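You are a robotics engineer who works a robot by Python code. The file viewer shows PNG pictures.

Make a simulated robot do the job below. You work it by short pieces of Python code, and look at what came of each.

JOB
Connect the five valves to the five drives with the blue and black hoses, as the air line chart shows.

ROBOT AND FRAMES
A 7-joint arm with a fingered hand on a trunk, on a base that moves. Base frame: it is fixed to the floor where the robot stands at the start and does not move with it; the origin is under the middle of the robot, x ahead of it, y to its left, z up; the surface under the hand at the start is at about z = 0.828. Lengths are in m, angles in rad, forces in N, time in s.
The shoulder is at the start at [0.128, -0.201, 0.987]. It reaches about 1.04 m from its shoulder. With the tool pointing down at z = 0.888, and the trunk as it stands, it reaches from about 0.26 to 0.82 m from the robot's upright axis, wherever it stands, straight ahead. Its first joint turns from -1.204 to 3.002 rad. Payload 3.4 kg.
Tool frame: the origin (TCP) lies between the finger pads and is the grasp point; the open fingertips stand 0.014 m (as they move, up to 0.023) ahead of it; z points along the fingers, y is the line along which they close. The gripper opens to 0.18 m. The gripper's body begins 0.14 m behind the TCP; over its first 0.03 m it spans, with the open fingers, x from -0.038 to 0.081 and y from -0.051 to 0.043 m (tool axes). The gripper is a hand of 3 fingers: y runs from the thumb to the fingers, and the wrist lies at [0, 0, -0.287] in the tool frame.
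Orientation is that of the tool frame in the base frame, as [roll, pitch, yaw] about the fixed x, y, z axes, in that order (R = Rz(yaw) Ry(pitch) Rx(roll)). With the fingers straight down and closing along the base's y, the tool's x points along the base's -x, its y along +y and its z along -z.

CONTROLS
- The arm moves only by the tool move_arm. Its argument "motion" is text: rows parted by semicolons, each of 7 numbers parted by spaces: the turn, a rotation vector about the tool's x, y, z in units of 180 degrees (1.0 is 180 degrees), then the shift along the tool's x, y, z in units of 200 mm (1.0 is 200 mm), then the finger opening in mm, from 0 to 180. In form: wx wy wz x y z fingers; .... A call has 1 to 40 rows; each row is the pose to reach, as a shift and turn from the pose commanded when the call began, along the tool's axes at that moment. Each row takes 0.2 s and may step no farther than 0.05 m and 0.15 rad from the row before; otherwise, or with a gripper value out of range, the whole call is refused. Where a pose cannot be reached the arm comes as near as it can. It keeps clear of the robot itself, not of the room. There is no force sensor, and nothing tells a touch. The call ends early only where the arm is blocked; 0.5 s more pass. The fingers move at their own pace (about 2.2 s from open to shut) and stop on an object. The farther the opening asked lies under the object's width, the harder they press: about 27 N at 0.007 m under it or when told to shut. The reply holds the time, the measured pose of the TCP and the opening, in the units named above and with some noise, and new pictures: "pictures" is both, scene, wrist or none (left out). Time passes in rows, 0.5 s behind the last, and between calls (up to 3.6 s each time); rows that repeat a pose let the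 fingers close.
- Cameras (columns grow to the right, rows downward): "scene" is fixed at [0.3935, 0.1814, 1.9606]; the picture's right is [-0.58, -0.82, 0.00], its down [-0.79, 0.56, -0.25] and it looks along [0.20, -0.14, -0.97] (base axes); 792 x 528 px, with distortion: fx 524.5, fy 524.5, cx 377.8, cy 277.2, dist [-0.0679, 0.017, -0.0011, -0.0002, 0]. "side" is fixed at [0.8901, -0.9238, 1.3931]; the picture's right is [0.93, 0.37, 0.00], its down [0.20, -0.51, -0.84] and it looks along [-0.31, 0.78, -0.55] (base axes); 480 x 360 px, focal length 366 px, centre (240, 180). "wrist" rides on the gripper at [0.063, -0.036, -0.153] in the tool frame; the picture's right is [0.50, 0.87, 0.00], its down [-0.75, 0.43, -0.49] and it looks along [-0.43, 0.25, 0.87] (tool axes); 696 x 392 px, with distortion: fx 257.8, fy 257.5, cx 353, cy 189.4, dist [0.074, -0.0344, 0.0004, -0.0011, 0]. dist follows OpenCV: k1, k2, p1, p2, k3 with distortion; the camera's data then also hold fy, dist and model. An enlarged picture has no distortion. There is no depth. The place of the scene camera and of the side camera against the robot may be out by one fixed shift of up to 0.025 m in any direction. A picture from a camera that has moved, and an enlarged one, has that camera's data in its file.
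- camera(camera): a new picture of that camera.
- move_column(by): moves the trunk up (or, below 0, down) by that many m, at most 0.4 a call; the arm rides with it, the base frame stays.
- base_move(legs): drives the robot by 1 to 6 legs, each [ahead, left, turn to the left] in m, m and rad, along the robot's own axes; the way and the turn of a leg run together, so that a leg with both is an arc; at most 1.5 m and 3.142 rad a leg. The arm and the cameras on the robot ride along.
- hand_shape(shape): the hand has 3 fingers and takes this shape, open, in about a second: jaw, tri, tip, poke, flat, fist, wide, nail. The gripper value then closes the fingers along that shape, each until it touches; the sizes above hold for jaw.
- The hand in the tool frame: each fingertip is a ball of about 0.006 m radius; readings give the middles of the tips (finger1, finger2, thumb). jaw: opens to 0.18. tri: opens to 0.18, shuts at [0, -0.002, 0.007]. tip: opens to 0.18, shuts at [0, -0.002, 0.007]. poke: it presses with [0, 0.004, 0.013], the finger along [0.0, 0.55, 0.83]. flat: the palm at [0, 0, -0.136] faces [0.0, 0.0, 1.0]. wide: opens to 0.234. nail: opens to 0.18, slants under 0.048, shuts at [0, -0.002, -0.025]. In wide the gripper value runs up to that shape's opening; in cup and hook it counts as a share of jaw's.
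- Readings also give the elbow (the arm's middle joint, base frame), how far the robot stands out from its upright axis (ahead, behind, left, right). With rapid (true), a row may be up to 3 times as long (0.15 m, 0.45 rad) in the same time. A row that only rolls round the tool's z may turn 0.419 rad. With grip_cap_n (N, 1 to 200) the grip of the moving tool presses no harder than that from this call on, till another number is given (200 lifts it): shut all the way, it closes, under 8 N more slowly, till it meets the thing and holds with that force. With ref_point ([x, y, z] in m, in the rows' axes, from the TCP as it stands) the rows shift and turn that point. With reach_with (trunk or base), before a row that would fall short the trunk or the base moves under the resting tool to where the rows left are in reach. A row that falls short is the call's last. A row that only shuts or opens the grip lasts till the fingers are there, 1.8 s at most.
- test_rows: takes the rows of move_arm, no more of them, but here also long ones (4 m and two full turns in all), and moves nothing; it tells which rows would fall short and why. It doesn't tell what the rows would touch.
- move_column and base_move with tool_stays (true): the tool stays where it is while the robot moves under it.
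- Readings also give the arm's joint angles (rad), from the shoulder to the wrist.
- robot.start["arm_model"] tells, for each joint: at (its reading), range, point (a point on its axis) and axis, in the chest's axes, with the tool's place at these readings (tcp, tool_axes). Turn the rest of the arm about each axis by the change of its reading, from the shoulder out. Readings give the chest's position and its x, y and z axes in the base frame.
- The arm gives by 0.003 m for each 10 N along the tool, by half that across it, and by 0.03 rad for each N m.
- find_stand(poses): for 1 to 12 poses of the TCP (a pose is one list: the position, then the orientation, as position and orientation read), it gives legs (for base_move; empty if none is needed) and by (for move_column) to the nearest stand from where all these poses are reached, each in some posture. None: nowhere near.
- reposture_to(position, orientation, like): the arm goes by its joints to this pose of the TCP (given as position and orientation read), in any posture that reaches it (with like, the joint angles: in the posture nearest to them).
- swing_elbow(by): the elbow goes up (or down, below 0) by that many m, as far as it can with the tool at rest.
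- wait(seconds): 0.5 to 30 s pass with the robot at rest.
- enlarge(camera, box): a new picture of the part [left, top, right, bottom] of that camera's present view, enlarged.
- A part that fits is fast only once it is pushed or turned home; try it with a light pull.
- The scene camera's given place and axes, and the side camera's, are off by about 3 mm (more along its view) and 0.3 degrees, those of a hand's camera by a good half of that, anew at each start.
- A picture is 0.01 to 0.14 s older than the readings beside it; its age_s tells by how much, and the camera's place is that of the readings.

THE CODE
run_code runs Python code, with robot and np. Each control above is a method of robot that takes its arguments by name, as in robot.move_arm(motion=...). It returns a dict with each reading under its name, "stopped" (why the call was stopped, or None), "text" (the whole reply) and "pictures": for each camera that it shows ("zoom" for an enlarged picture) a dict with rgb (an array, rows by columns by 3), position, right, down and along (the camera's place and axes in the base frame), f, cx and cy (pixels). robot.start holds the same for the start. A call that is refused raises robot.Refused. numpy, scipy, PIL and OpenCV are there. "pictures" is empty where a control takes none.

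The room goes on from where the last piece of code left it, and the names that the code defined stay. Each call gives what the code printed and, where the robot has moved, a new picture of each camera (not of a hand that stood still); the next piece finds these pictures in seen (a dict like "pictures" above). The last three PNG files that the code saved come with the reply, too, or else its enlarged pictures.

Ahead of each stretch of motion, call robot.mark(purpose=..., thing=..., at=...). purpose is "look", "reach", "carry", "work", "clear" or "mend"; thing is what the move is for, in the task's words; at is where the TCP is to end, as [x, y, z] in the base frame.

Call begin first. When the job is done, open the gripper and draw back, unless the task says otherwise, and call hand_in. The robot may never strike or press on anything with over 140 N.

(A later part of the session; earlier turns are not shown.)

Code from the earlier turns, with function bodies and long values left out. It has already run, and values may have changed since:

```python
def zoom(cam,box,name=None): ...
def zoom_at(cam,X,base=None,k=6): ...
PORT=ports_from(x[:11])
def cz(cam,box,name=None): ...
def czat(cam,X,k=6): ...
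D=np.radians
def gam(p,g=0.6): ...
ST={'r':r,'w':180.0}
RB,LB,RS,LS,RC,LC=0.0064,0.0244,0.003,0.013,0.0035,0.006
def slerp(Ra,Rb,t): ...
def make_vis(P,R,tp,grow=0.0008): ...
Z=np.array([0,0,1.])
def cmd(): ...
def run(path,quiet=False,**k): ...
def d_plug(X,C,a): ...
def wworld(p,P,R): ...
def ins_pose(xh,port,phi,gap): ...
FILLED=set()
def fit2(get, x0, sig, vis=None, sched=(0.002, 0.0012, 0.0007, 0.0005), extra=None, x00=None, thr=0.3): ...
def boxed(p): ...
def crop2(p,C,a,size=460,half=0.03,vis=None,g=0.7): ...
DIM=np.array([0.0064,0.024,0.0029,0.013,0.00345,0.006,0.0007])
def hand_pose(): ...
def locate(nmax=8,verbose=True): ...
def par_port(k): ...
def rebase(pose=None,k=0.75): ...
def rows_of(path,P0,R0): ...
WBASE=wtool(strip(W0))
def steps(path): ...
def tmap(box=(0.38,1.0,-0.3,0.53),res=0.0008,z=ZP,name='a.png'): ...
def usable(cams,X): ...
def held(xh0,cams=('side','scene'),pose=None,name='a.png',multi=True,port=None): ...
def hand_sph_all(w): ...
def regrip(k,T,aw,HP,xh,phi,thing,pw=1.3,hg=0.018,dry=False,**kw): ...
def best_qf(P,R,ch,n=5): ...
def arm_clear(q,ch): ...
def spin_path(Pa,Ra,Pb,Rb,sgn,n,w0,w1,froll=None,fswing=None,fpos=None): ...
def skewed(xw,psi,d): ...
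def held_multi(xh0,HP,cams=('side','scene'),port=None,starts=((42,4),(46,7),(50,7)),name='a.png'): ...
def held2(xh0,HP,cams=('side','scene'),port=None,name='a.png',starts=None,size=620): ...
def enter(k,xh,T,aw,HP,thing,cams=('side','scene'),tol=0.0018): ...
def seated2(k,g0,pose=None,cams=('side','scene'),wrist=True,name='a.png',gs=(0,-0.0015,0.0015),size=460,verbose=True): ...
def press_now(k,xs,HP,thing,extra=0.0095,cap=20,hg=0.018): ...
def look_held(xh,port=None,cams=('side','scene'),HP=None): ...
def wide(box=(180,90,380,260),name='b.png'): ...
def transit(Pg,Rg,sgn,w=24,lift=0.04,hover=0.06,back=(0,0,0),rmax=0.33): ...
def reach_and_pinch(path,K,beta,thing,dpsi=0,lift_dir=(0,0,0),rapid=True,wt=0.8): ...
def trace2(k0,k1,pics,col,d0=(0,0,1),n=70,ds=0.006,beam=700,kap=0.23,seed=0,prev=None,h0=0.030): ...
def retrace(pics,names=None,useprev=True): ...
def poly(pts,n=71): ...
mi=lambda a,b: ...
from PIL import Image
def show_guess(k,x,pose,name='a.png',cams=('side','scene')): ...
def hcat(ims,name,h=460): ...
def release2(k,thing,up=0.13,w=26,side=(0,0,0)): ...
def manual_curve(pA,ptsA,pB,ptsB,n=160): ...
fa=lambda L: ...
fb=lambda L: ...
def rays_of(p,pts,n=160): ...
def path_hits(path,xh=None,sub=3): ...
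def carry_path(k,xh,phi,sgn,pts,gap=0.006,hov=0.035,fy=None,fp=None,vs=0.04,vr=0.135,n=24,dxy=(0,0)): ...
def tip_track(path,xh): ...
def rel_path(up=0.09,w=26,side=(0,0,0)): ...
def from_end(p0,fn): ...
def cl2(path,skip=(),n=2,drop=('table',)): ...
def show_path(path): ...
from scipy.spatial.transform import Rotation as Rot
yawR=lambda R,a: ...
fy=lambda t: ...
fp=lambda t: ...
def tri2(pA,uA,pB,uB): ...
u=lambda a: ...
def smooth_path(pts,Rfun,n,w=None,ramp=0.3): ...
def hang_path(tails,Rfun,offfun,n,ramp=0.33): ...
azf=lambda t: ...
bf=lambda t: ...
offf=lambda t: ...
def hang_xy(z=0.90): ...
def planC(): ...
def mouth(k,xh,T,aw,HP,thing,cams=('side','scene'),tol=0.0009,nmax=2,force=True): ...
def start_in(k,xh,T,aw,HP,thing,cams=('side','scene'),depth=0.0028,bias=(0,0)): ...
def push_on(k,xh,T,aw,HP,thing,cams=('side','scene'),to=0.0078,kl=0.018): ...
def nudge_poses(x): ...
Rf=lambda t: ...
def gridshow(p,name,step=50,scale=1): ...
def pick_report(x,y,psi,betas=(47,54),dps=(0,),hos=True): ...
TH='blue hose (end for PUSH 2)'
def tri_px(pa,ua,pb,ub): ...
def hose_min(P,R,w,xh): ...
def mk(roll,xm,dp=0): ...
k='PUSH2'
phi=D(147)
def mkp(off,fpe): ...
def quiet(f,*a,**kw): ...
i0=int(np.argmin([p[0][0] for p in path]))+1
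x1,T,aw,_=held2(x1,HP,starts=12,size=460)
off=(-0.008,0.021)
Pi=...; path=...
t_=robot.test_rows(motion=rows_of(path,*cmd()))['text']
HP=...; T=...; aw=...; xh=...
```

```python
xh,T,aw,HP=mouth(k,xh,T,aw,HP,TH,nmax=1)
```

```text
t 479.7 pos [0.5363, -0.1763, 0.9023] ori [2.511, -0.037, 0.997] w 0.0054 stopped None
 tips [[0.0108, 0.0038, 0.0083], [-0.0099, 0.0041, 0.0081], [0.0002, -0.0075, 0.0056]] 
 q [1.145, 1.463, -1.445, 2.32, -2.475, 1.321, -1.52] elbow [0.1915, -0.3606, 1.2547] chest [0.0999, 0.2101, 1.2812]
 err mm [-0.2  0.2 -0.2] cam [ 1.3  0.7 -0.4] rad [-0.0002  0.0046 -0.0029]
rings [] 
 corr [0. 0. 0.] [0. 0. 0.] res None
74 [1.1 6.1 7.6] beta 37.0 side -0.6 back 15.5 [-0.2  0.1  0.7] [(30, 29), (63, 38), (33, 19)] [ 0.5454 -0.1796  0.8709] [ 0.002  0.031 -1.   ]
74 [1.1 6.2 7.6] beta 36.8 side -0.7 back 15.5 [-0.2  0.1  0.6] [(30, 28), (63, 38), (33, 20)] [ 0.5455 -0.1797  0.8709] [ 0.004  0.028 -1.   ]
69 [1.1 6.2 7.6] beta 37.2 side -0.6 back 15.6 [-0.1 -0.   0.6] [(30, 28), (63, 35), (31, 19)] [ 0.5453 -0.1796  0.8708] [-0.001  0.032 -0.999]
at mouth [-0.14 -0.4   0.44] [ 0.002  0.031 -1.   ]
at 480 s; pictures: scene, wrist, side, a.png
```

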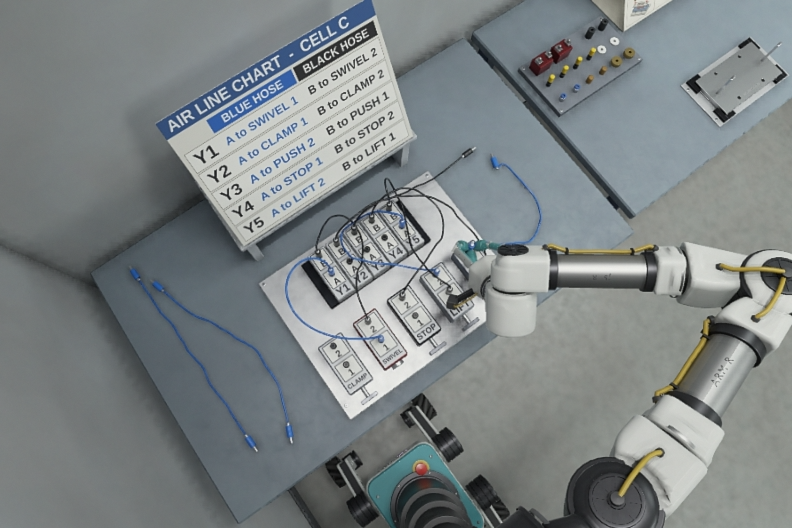

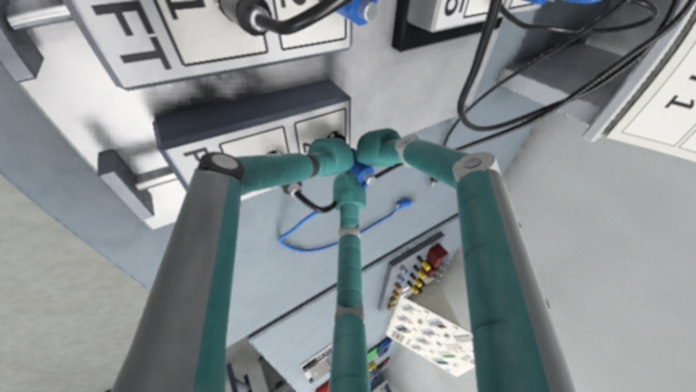

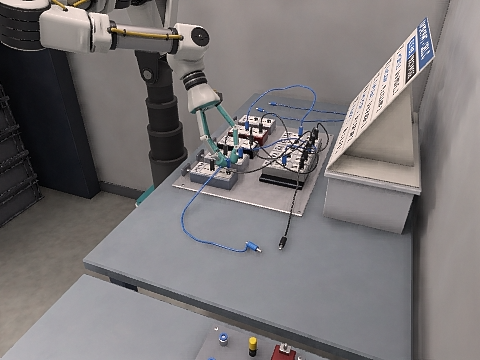

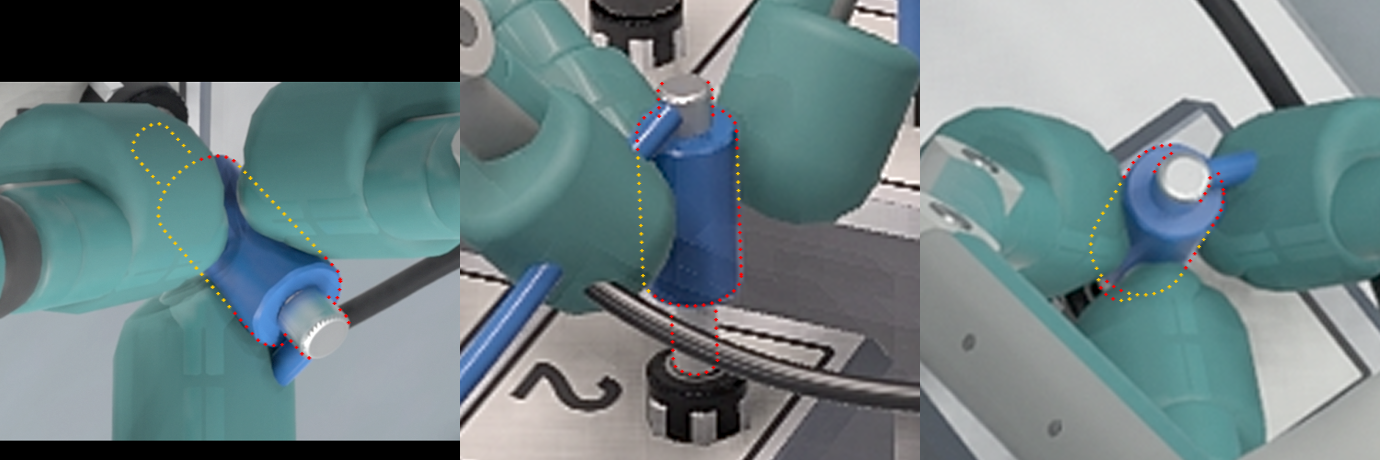

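```python
xh,T,aw,HP=start_in(k,xh,T,aw,HP,TH,depth=0.0035)
```

```text
t 481.0 pos [0.5369, -0.1741, 0.8988] ori [2.51, -0.038, 0.996] w 0.0048 stopped None
 tips [[0.01, 0.0046, 0.0085], [-0.0099, 0.0041, 0.0081], [-0.0002, -0.005, 0.0059]] 
 q [1.14, 1.459, -1.449, 2.316, -2.484, 1.318, -1.513] elbow [0.1921, -0.3607, 1.2511] chest [0.0997, 0.2103, 1.2812]
 err mm [0.3 2.  0.3] cam [2.2 0.6 0.3] rad [ 0.0001  0.0032 -0.0039]
rings [] 
 corr [0. 0. 0.] [0. 0. 0.] res None
72 [1.1 6.9 7.7] beta 37.3 side -0.4 back 15.5 [-1.2 -0.2  0.1] [(28, 23), (51, 39), (25, 17)] [ 0.5463 -0.1789  0.8679] [ 0.001  0.036 -0.999]
70 [1.1 6.8 7.7] beta 37.4 side -0.3 back 15.4 [-1.3 -0.1  0.1] [(29, 24), (51, 36), (25, 18)] [ 0.5462 -0.1788  0.868 ] [-0.001  0.039 -0.999]
67 [1.1 6.8 7.7] beta 37.6 side -0.2 back 15.5 [-1.1 -0.4  0.1] [(28, 23), (49, 37), (25, 15)] [ 0.5461 -0.1786  0.8679] [-0.002  0.042 -0.999]
started [ 0.74  0.28 -2.47] [ 0.001  0.036 -0.999]
at 481 s; pictures: scene, wrist, side, a.png
```

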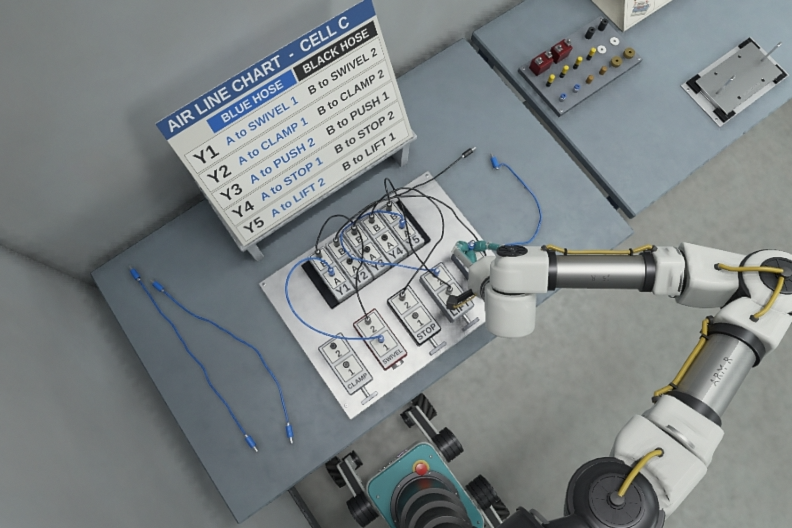

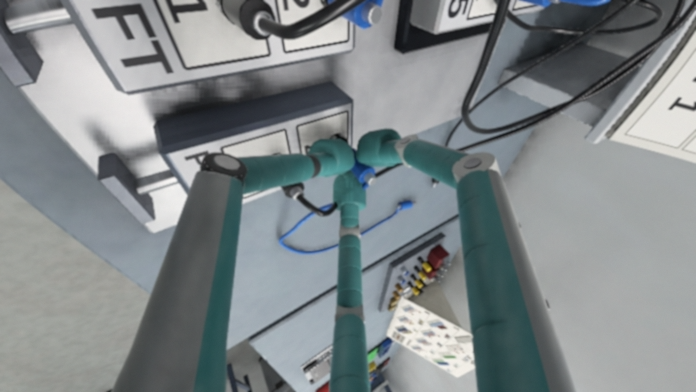

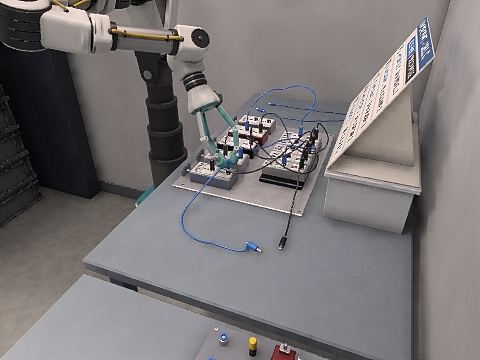

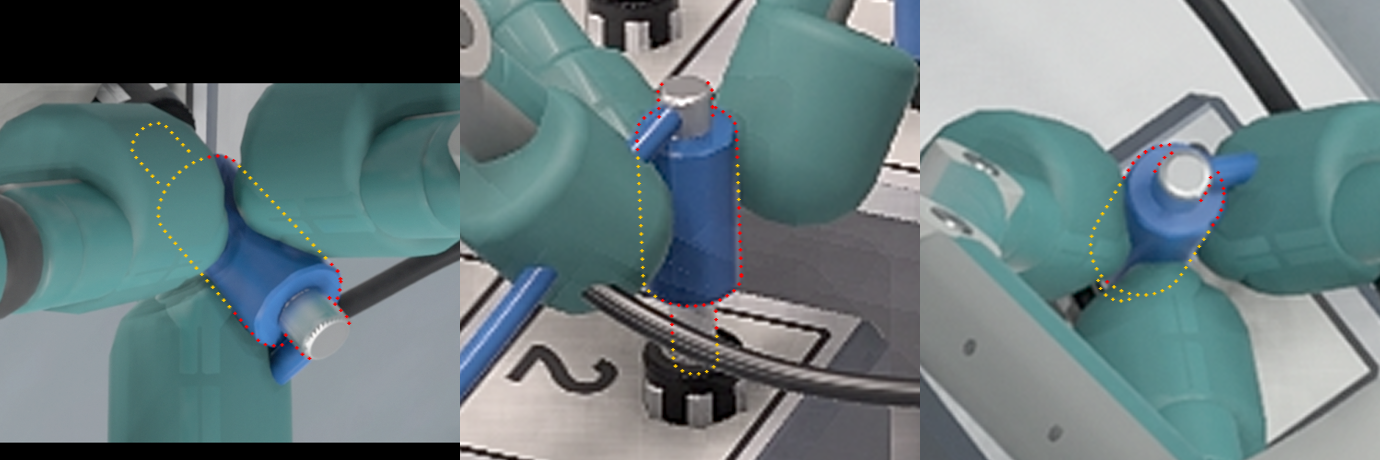

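```python
xh,T,aw,HP=push_on(k,xh,T,aw,HP,TH,to=0.0060,kl=0.012)
```

```text
t 482.0 pos [0.5376, -0.1753, 0.897] ori [2.51, -0.038, 0.996] w 0.0046 stopped None
 tips [[0.012, 0.0053, 0.0075], [-0.0107, 0.005, 0.0083], [-0.0002, -0.005, 0.0059]] 
 q [1.134, 1.456, -1.452, 2.313, -2.491, 1.314, -1.51] elbow [0.1953, -0.3599, 1.2509] chest [0.0994, 0.2106, 1.2812]
 err mm [0.9 0.3 2. ] cam [1.2 1.2 0.4] rad [ 0.0001  0.0032 -0.0039]
rings [] 
 corr [0. 0. 0.] [0. 0. 0.] res None
81 [1.2 7.8 7.8] beta 39.7 side -0.8 back 14.9 [-1.1  0.1  0.2] [(34, 25), (55, 44), (31, 21)] [ 0.5459 -0.1789  0.8665] [-0.038  0.053 -0.998]
80 [1.2 7.9 7.9] beta 40.1 side -0.7 back 15.1 [-0.9 -0.1  0. ] [(33, 24), (54, 46), (31, 19)] [ 0.5458 -0.1787  0.8664] [-0.043  0.058 -0.997]
66 [1.6 6.6 7.7] beta 39.4 side -1.2 back 15.4 [-0.6 -0.2 -0. ] [(34, 20), (52, 43), (31, 15)] [ 0.5453 -0.1778  0.8655] [-0.037  0.045 -0.998]
after push [ 0.4   0.25 -3.89] [-0.038  0.053 -0.998]
at 482 s; pictures: scene, wrist, side, b.png
```

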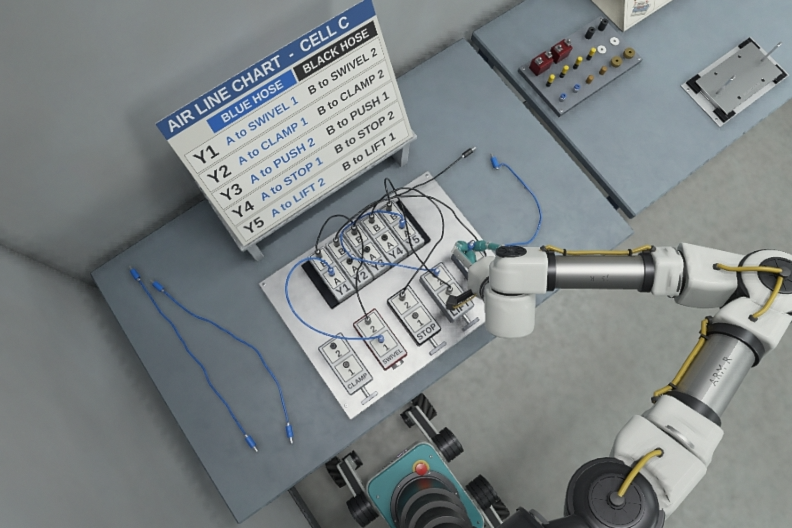

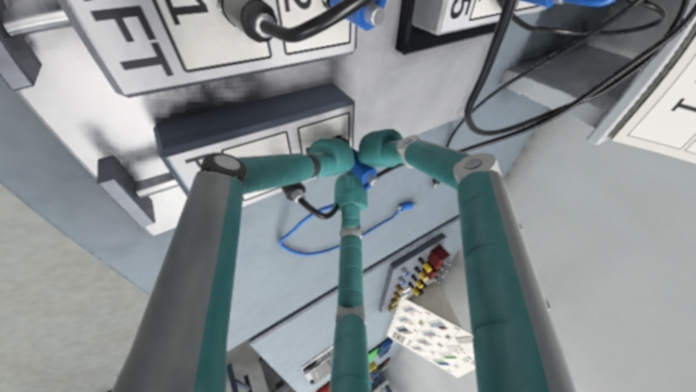

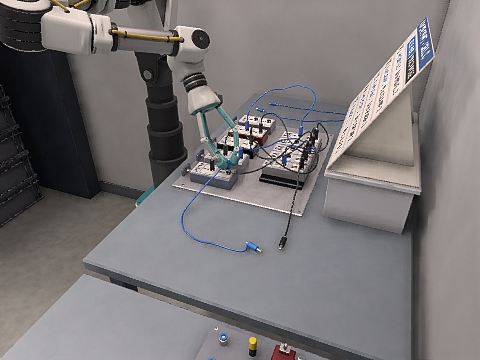

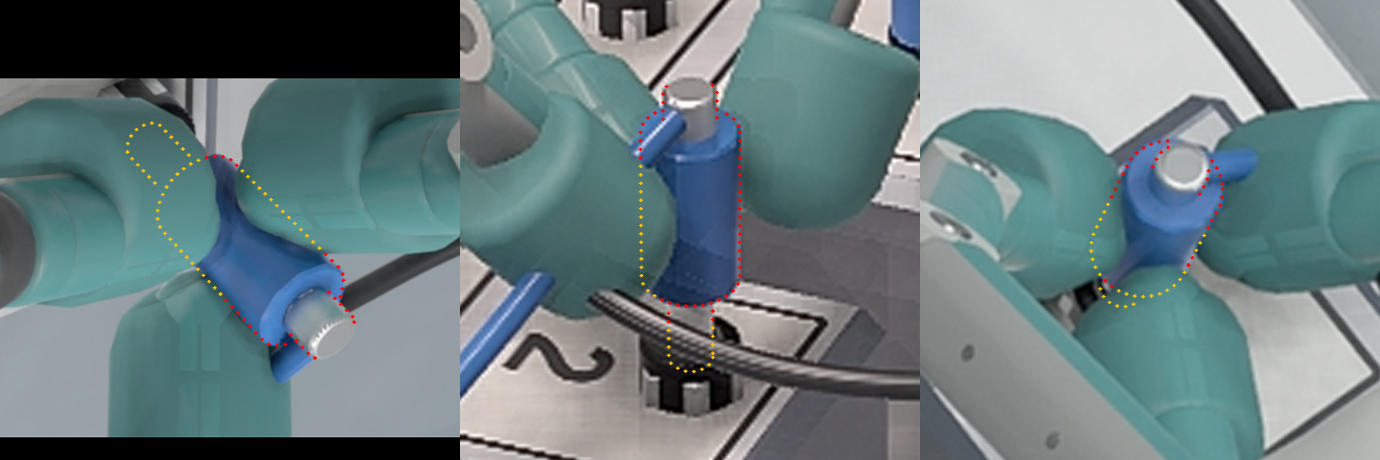

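```python
for ph in (147,158): 
    print(ph); out=regrip(k,T,aw,HP,xh,D(ph),TH,hg=0.016,dry=True)
```

```text
147
w 23 plug clear [1.9 2.3 2.8 3.5 4.2 5.1]
clear mm: [('PUSH', np.float64(12.3), 0), ('PUSH1', np.float64(12.3), 0), ('LIFT1', np.float64(36.5), 0), ('LIFT', np.float64(37.8), 0), ('board', np.float64(46.3), 0)]
6 rows: every row is in reach

[{}, {}, {}]
158
w 23 plug clear [1.9 2.3 2.9 3.5 4.2 5.1]
clear mm: [('PUSH1', np.float64(10.5), 2), ('PUSH', np.float64(12.3), 0), ('LIFT1', np.float64(36.5), 0), ('LIFT', np.float64(37.8), 0), ('board', np.float64(46.3), 0)]
6 rows: every row is in reach

[{}, {}, {}]
at 482 s; pictures: scene, wrist, side
```

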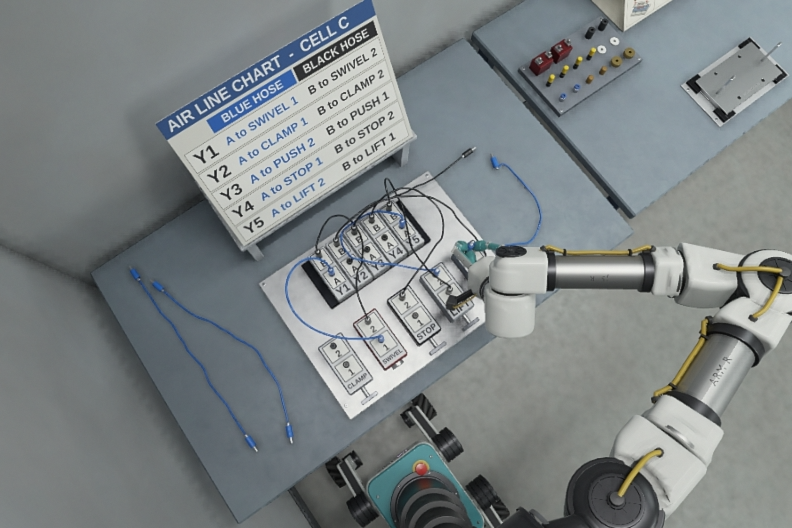

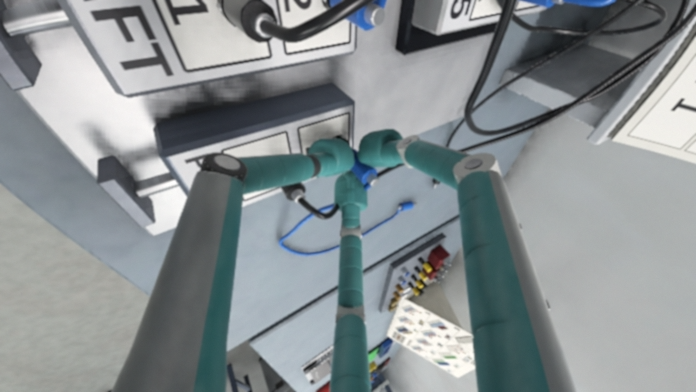

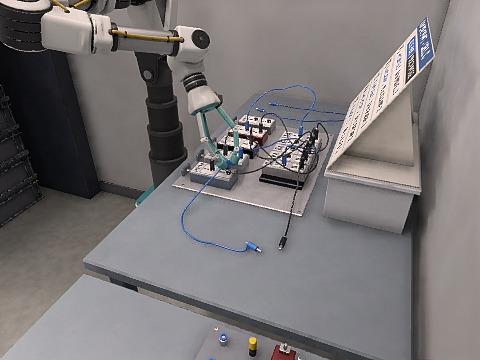

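```python
HP2,xs=regrip(k,T,aw,HP,xh,D(150),TH,hg=0.016)
print(xs)
```

```text
w 23 plug clear [1.9 2.3 2.9 3.5 4.2 5.1]
clear mm: [('PUSH1', np.float64(11.9), 2), ('PUSH', np.float64(12.3), 0), ('LIFT1', np.float64(36.5), 0), ('LIFT', np.float64(37.8), 0), ('board', np.float64(46.3), 0)]
6 rows: every row is in reach

[{}, {}, {}]
t 483.8 pos [0.5446, -0.1807, 0.9025] ori [-3.14, 0.003, 1.051] w 0.0242 stopped None
 tips [[0.0164, 0.0084, 0.0071], [-0.0156, 0.0092, 0.0075], [0.0, -0.0181, 0.0067]] 
 q [1.374, 1.344, -1.538, 1.756, -1.658, 1.407, -2.192] elbow [0.2393, -0.3512, 1.2562] chest [0.1003, 0.21, 1.278]
 err mm [-1.  -1.5  0.2] cam [ 0.4 -0.2 -0.5] rad [-0.0018  0.0029  0.0038]
rings [] 
 corr [0. 0. 0.] [0. 0. 0.] res None
off target [-0.3447 -0.9917 -0.1112]
PUSH2 gap mm 7.2 tilt [-0.015  0.105] off [-0.   0.6] ['side', 'scene'] [(46, 25), (56, 34), (59, 22)] others [(57, np.float64(7.2)), (54, np.float64(7.5)), (52, np.float64(7.3)), (49, np.float64(8.3))]
[ 0.0072 -0.0154  0.1048 -0.      0.0006]
at 484 s; pictures: scene, wrist, side, a.png
```

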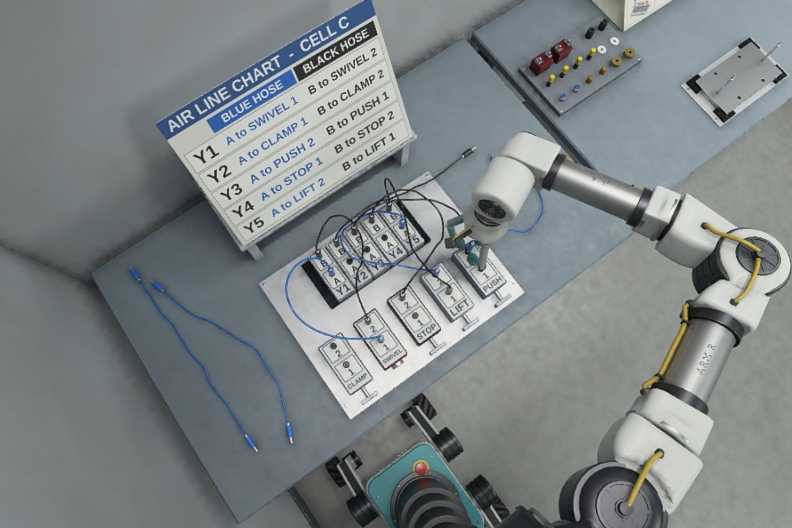

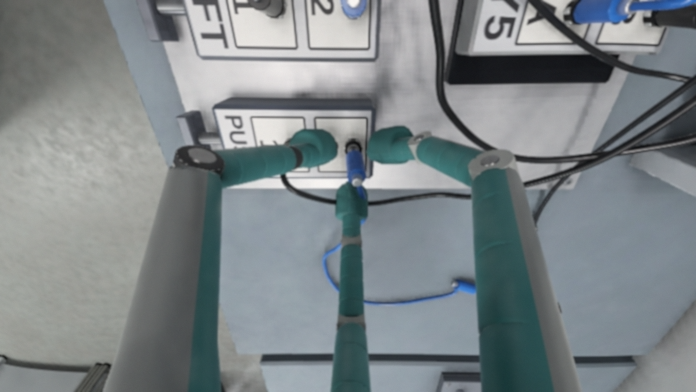

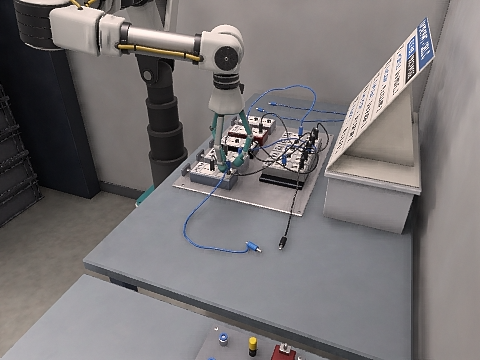

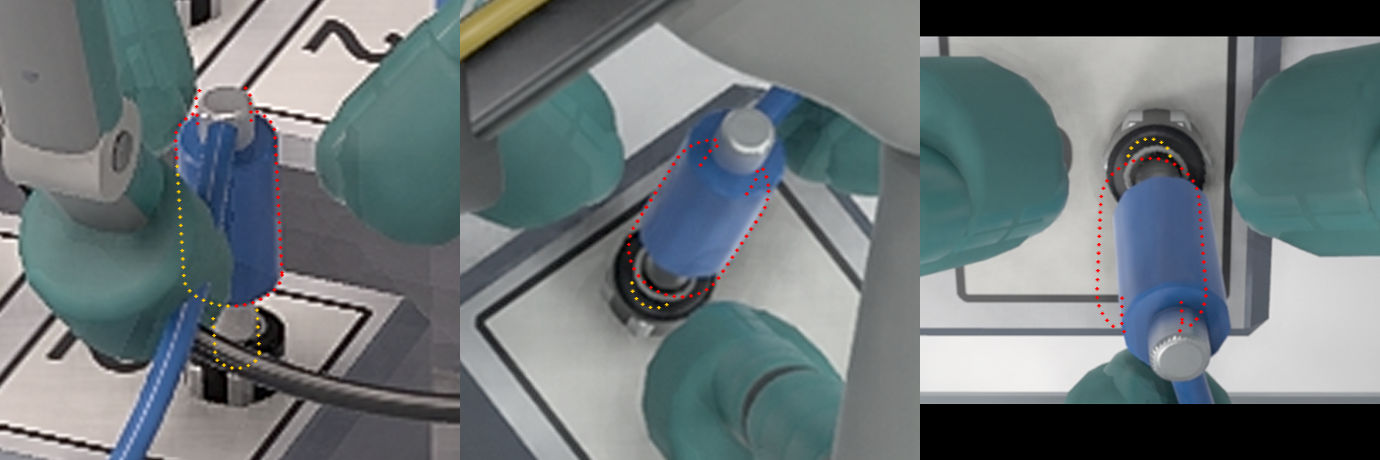

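```python
def seated3(k,x0s,pose,cams=('side','scene'),name='a.png',size=460):
    P,R=pose; tp=np.array(ST['r']['fingertips']); vis=make_vis(P,R,tp,grow=0.0003); X=PORT[k]+Z*0.014; cams=usable(cams,X)
    pics=[boxed(czat(c,X)) for c in cams]+[boxed(wworld(zoom_at('wrist',X,wworld(WBASE,P,R)),P,R))]
    pf=par_port(k); top=PORT[k][2]
    def vis2(o,X): return vis(o,X)*(X[:,2]>top+0.002)
    get=lambda x:[(p,*pf(x),DIM,vis2) for p in pics]; sig=np.array([.003,.1,.1,.001,.001]); res=[]
    for x0 in x0s:
        x0=np.array(x0,float); x,q,o=fit2(get,x0,sig,sched=(0.0015,0.0009,0.0005,0.0004),x00=x0); res.append((sum(b for a,b in q)-0.3*sum(a-b for a,b in q),x,q))
    res.sort(key=lambda r_:-r_[0]); s,x,q=res[0]
    print(k,'gap mm %.1f'%(x[0]*1000),'tilt',np.round(x[1:3],3),'off',np.round(x[3:]*1000,1),cams,q,'others',[(round(r_[0]),np.round(r_[1][:3],3).tolist()) for r_ in res[:4]])
    Image.fromarray(np.hstack([crop2(p,C,a,size,vis=vis2) for p,C,a,_,_ in get(x)])).save(name)
    return x
xs=seated3(k,[(g,tx,ty,0,oy) for g in (0.009,0.0105) for tx in (-0.1,-0.03) for ty in (0.15,0.25,0.33) for oy in (0,-0.001)],HP2)
C,a=par_port(k)(xs); print('tip',1000*(C+a*LS-PORT[k]))
```

```text
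PUSH2 gap mm 9.3 tilt [-0.055  0.243] off [1.  0.9] ['side', 'scene'] [(45, 23), (60, 36), (65, 27)] others [(61, [0.009, -0.055, 0.243]), (59, [0.008, -0.085, 0.203]), (56, [0.01, -0.086, 0.187]), (56, [0.009, -0.088, 0.184])]
tip [ 0.8461  1.726  -3.5475]
at 484 s; pictures: a.png
```

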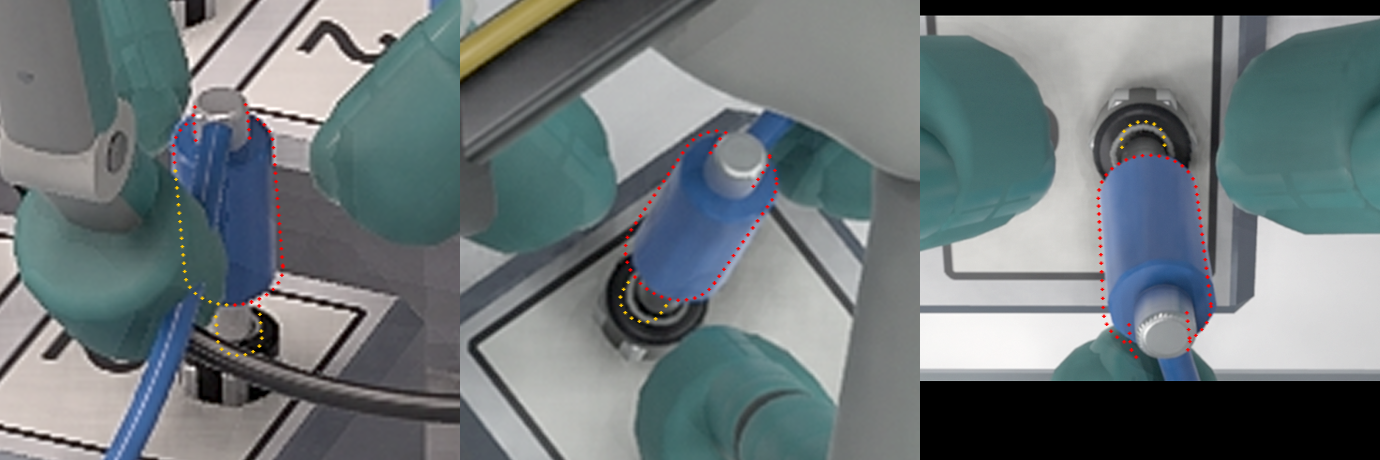

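```python
xs0=np.array([0.009,0,0,0,0])
HP=press_now(k,xs0,HP2,TH,hg=0.016)
x_,_=seated2(k,0.001,pose=HP,gs=(0,0.002))
```

```text
t 486.6 pos [0.5429, -0.1763, 0.8883] ori [3.138, -0.006, 1.053] w 0.0083 stopped None
 tips [[0.0077, 0.0005, 0.0045], [-0.0056, 0.0005, 0.0052], [-0.0004, 0.0003, 0.0018]] 
 q [1.344, 1.34, -1.543, 1.754, -1.67, 1.368, -2.19] elbow [0.2383, -0.3494, 1.2517] chest [0.0984, 0.2128, 1.2786]
 err mm [-1.8  2.4  4.6] cam [-1.9  1.3  6.5] rad [ 0.0034 -0.0061  0.002 ]
rings [] 
 corr [0. 0. 0.] [0. 0. 0.] res None
arm gave mm [-1.3185  2.1132  5.4113] went down 13.088735226104543
PUSH2 gap mm 1.0 tilt [ 0.022 -0.143] off [0.  0.2] ['side', 'scene'] [(16, 8), (18, 11), (15, 6)] others [(18, np.float64(1.0)), (16, np.float64(0.6)), (15, np.float64(3.2)), (14, np.float64(2.4))]
at 487 s; pictures: scene, wrist, side, a.png
```

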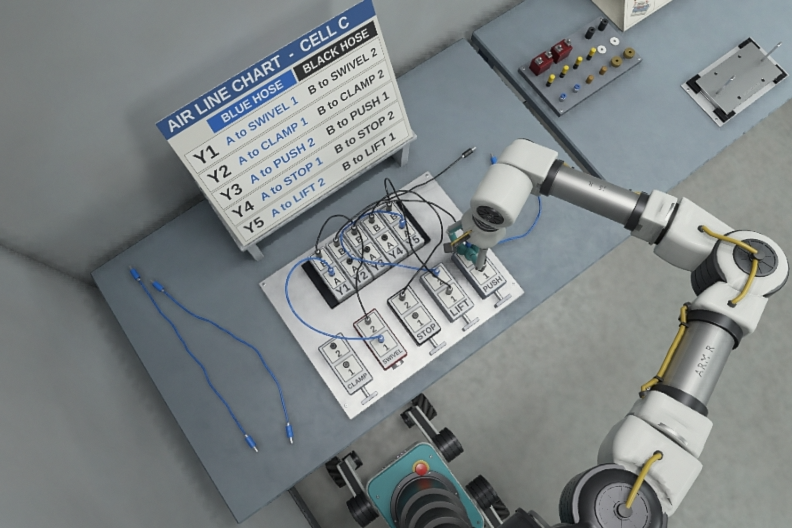

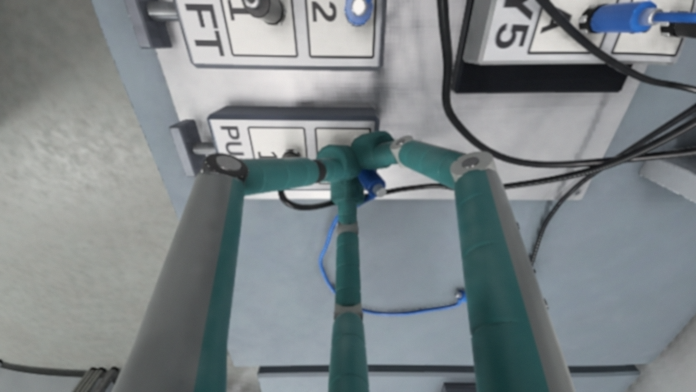

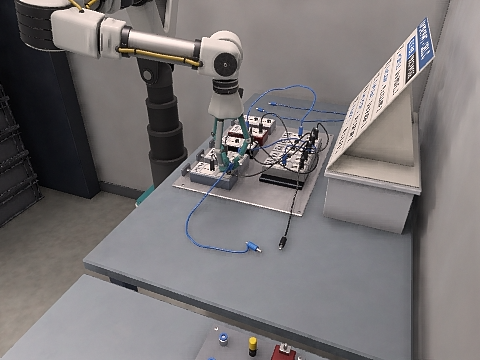

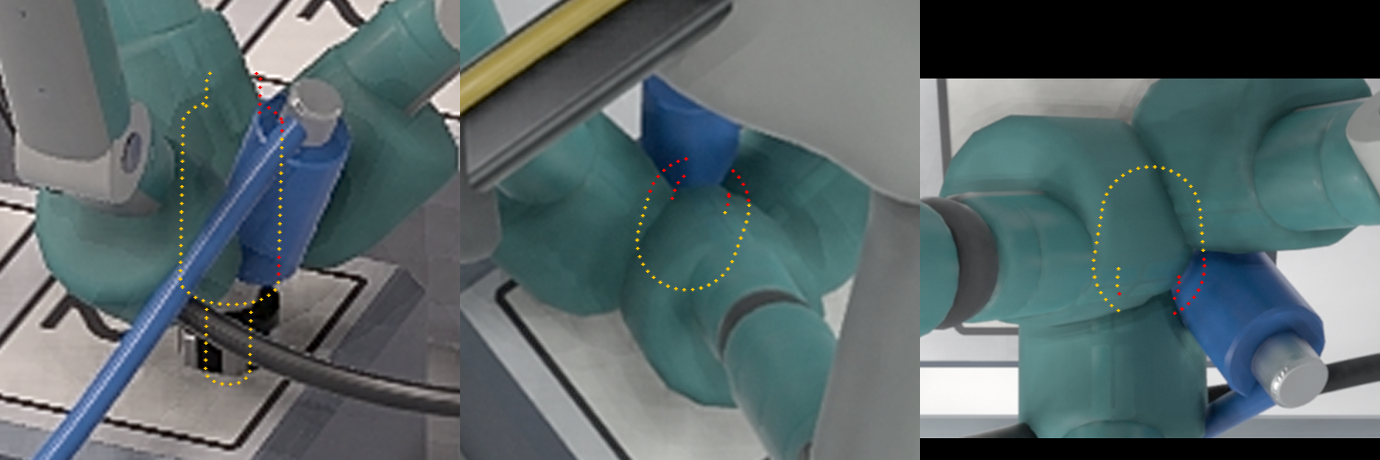

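```python
FILLED.discard('PUSH2')
xs=seated3(k,[(g,tx,ty,ox,oy) for g in (0.007,0.009,0.011) for tx in (-0.3,-0.4) for ty in (0.15,0.3) for ox,oy in ((0,0),(0.002,-0.001))],HP)
C,a=par_port(k)(xs); print('tip',1000*(C+a*LS-PORT[k]),a)
p=czat('side',PORT[k]+Z*0.01); Image.fromarray(gam(p,0.6)).resize((960,720),Image.BICUBIC).save('b.png')
```

```text
PUSH2 gap mm 9.5 tilt [-0.405  0.183] off [0.8 0.5] ['side', 'scene'] [(49, 38), (35, 16), (40, 11)] others [(47, [0.01, -0.405, 0.183]), (43, [0.009, -0.41, 0.195]), (42, [0.008, -0.423, 0.251]), (38, [0.012, -0.425, 0.236])]
tip [-0.5113  1.075  -3.1892] [-0.37    0.1672 -0.9138]
at 487 s; pictures: a.png, b.png
```

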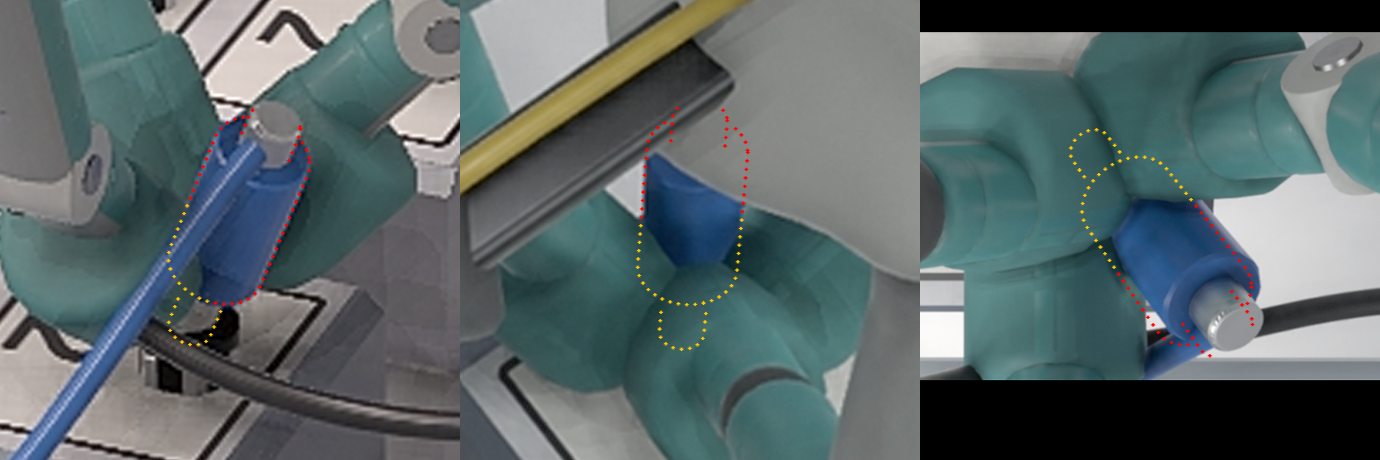

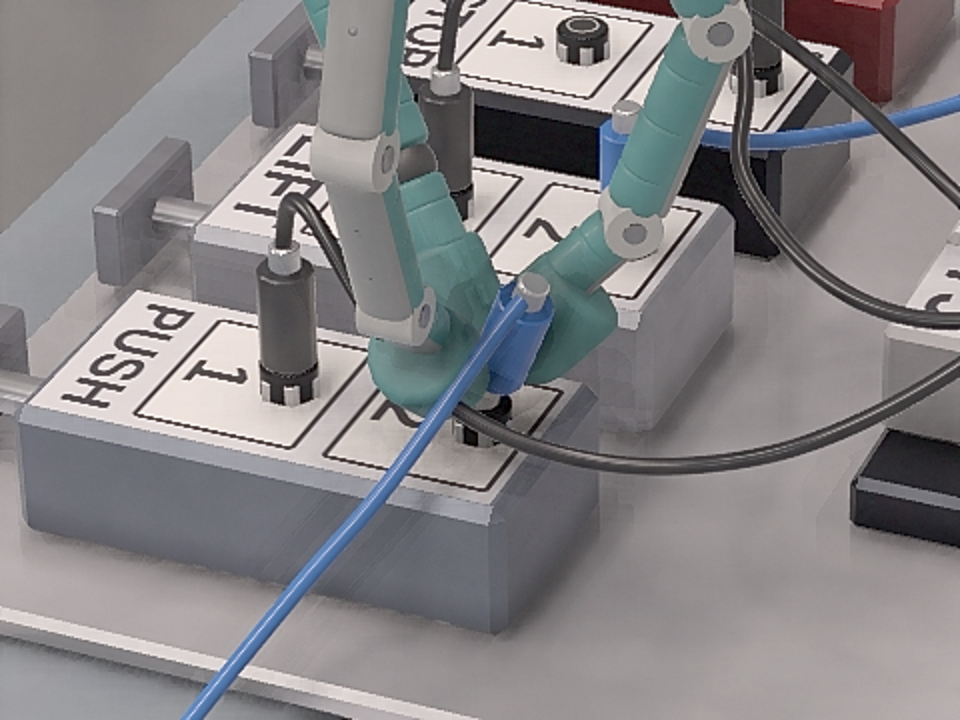

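```python
Pc,Rc=cmd(); print(Pc,HP[0])
B=np.array([Pc[0],Pc[1],HP[0][2]])
robot.mark(purpose='mend',thing=TH,at=list(map(float,B+Z*0.012)))
r=run([(B-Z*0.001,Rc,26),(B+Z*0.005,Rc,26),(B+Z*0.012+np.array([0.001,-0.001,0]),Rc,26)],grip_cap_n=5)
HP2=locate()
xs=seated3(k,[(g,tx,ty,0,0) for g in (0.009,0.011) for tx in (-0.05,-0.2,-0.35) for ty in (0.1,0.22,0.33)],HP2)
C,a=par_port(k)(xs); print('tip',1000*(C+a*LS-PORT[k]),a)
```

```text
[ 0.5447 -0.1787  0.8837] [ 0.5434 -0.1766  0.8891]
t 487.6 pos [0.5434, -0.1813, 0.9009] ori [3.138, -0.005, 1.053] w 0.0285 stopped None
 tips [[0.0171, 0.0104, 0.0076], [-0.0192, 0.0116, 0.007], [0.0007, -0.019, 0.0073]] 
 q [1.36, 1.351, -1.525, 1.763, -1.662, 1.4, -2.194] elbow [0.2362, -0.3532, 1.2522] chest [0.1009, 0.2102, 1.2773]
 err mm [-2.3 -1.6 -0.2] cam [-0.8 -0.4  1. ] rad [ 0.0026 -0.0056  0.002 ]
rings [] 
 corr [0. 0. 0.] [0. 0. 0.] res None
PUSH2 gap mm 10.4 tilt [-0.162  0.242] off [1.3 0.4] ['side', 'scene'] [(53, 29), (60, 35), (64, 37)] others [(78, [0.01, -0.162, 0.242]), (68, [0.01, -0.211, 0.242]), (41, [0.009, -0.203, 0.368]), (41, [0.011, -0.025, 0.28])]
tip [ 0.9279  1.0018 -2.5149] [-0.1553  0.2326 -0.9601]
at 488 s; pictures: scene, wrist, side, a.png
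```

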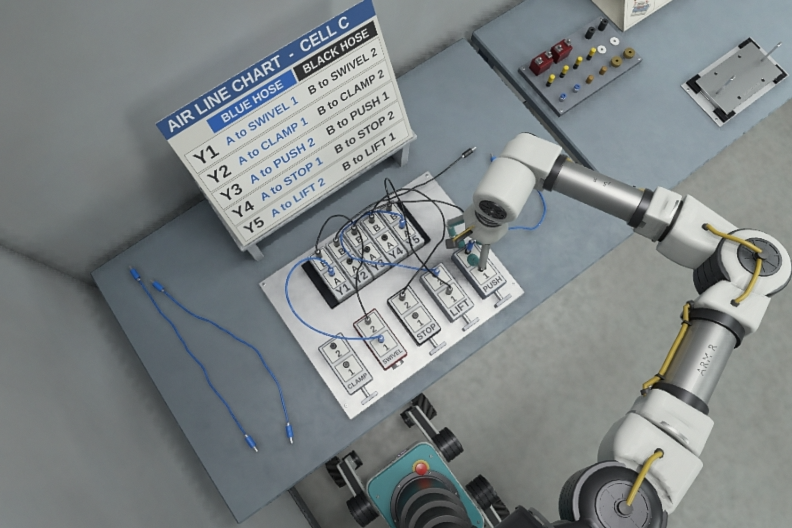

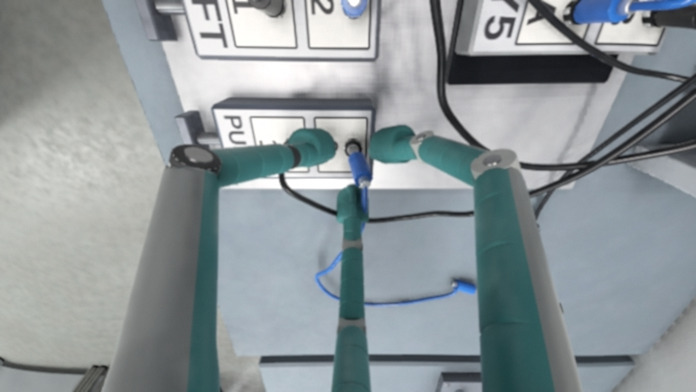

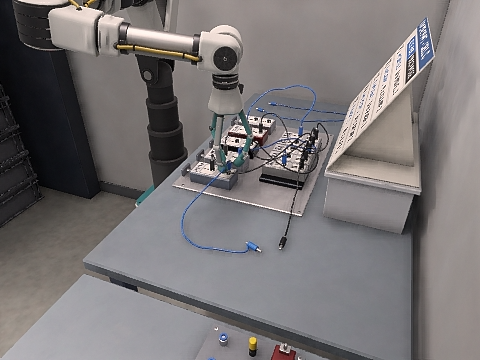

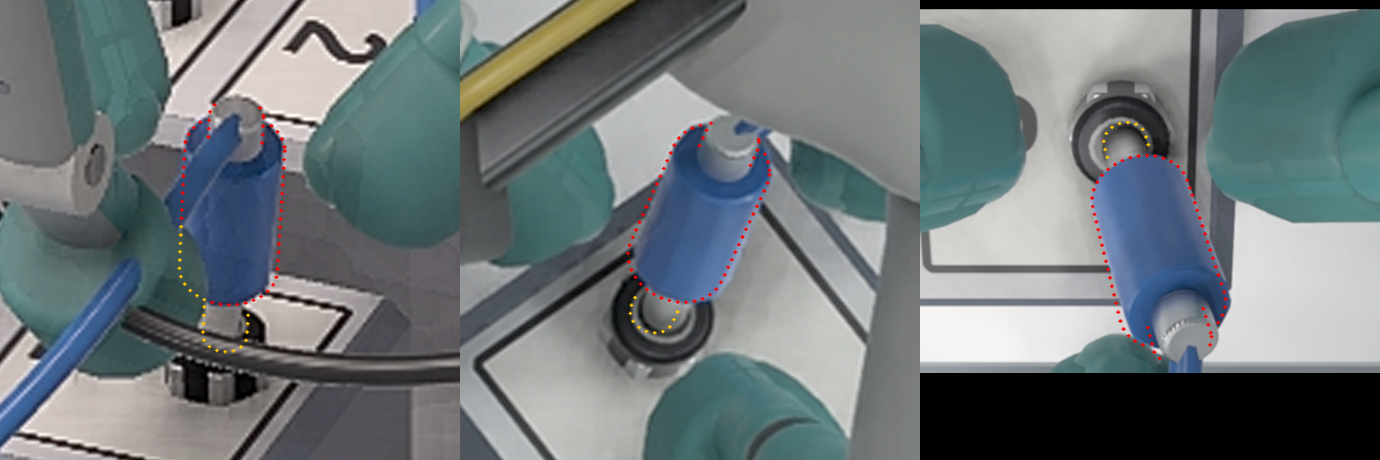

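```python
def aligned_pose(C,a,R0,hg):
    z0=R0[:,2]; ax=np.cross(z0,a); an=np.arcsin(np.linalg.norm(ax)); Rn=Rot.from_rotvec(ax/np.linalg.norm(ax)*an).as_matrix()@R0
    return C-a*hg-Rn@np.array([0,0,0.0068]),Rn
rebase(HP2,k=0.85)
Pc,Rc=cmd()
Pn,Rn=aligned_pose(C,a,Rc,0.0145); print(Pn,Pc)
G0=Pc+Rc@[0,0,0.0068]; G1=C-a*0.0145
path=[]
for t in (0.33,0.67,1.0):
    Rt=slerp(Rc,Rn,t); path.append((G0+(G1-G0)*t-Rt@[0,0,0.0068],Rt,26-3*t))
print(steps(path).max(0),cl2(path,skip=(k,),n=3))
for P_,R_,w_ in path:
    S,rr=hand_sph_all(w_); X=S@R_.T+P_; print(round(1000*(d_plug(X,C,a)-rr).min(),1),end=' ')
robot.mark(purpose='mend',thing=TH,at=list(map(float,Pn)))
r=run(path)
HP2=locate()
xs=seated3(k,[xs,xs*[1,0.7,0.7,1,1],xs*[1,1.3,1.3,1,1],xs*[1,0.5,1.1,1,1],xs*[1,1.3,0.8,1,1]],HP2)
C,a=par_port(k)(xs); print('tip',1000*(C+a*LS-PORT[k]),a); print('plug in tool',1000*HP2[1].T@(C-a*0.0145-HP2[0]),HP2[1].T@a)
```

```text
[ 0.5518 -0.1862  0.9008] [ 0.5448 -0.1804  0.9014]
[0.0031 0.0967 0.0967] [('PUSH1', 16), ('PUSH', 22), ('LIFT', 54)]
3.6 4.3 5.1 t 489.5 pos [0.5521, -0.1867, 0.9009] ori [-2.883, -0.128, 1.035] w 0.0235 stopped None
 tips [[0.016, 0.0086, 0.0068], [-0.0145, 0.0086, 0.0074], [0.0002, -0.0183, 0.0071]] 
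 q [1.309, 1.293, -1.511, 1.463, -1.368, 1.468, -2.48] elbow [0.255, -0.3407, 1.2431] chest [0.1011, 0.2097, 1.2773]
 err mm [ 0.3 -0.5  0.1] cam [ 1.4 -1.  -0.3] rad [ 0.0039  0.0021 -0.0018]
rings [] 
 corr [0. 0. 0.] [0. 0. 0.] res None
PUSH2 gap mm 11.7 tilt [-0.23   0.217] off [1.1 0.7] ['side', 'scene'] [(52, 12), (53, 17), (58, 13)] others [(6, [0.012, -0.23, 0.217]), (3, [0.01, -0.113, 0.191]), (-2, [0.01, -0.209, 0.269]), (-6, [0.011, -0.094, 0.268])]
tip [ 0.8289  0.9888 -1.2282] [-0.2191  0.2067 -0.9536]
plug in tool [1.617  0.0211 5.6876] [-0.0564 -0.0402  0.9976]
at 490 s; pictures: scene, wrist, side, a.png
```

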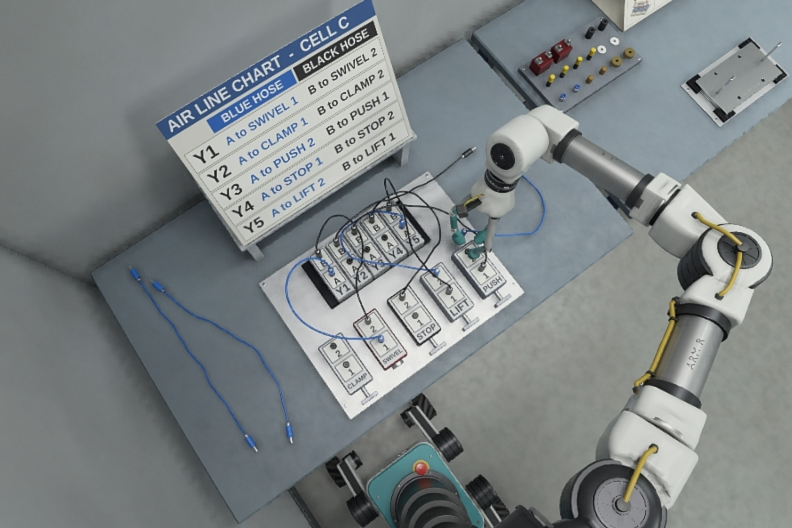

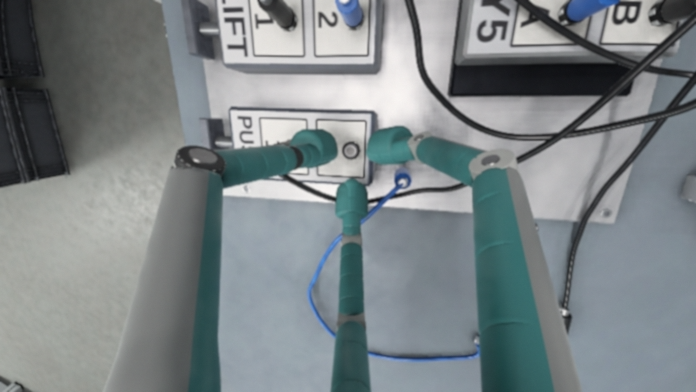

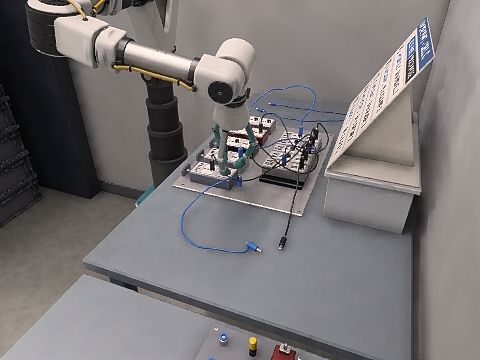

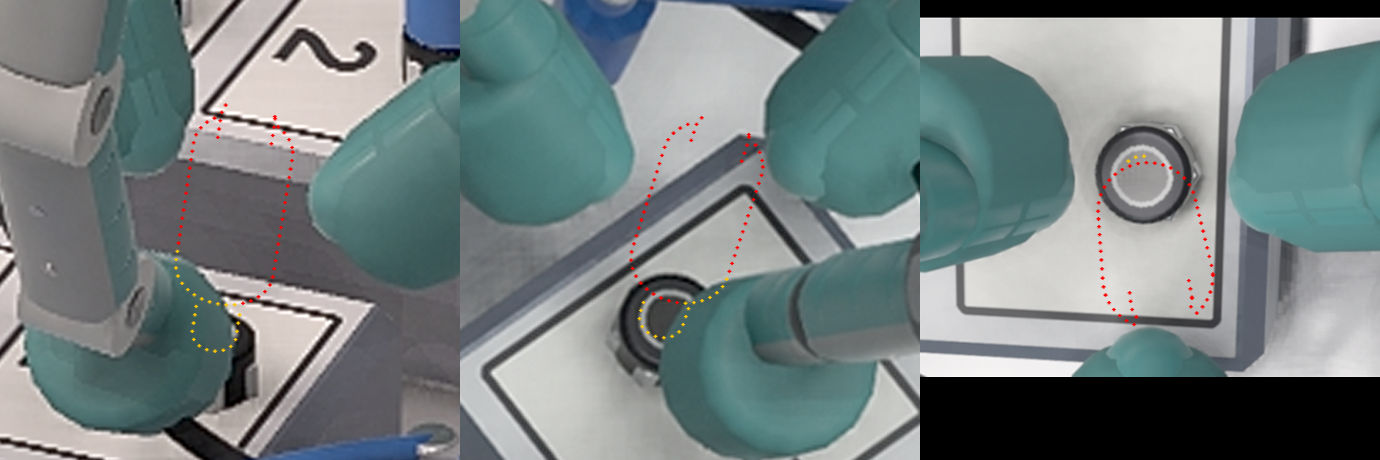

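```python
X=np.array([0.585,-0.205,0.85])
pa=czat('side',X); P,R=hand_pose(); pw=wworld(zoom('wrist',[290,130,490,243]),P,R); ps=czat('scene',X)
Image.fromarray(gam(pa,0.7)).resize((960,720),Image.BICUBIC).save('a.png')
Image.fromarray(gam(pw,0.7)).resize((1044,588),Image.BICUBIC).save('b.png')
tmap((0.45,0.80,-0.48,-0.10),0.0004,name='c.png');
```

```text
at 490 s; pictures: a.png, b.png, c.png
```

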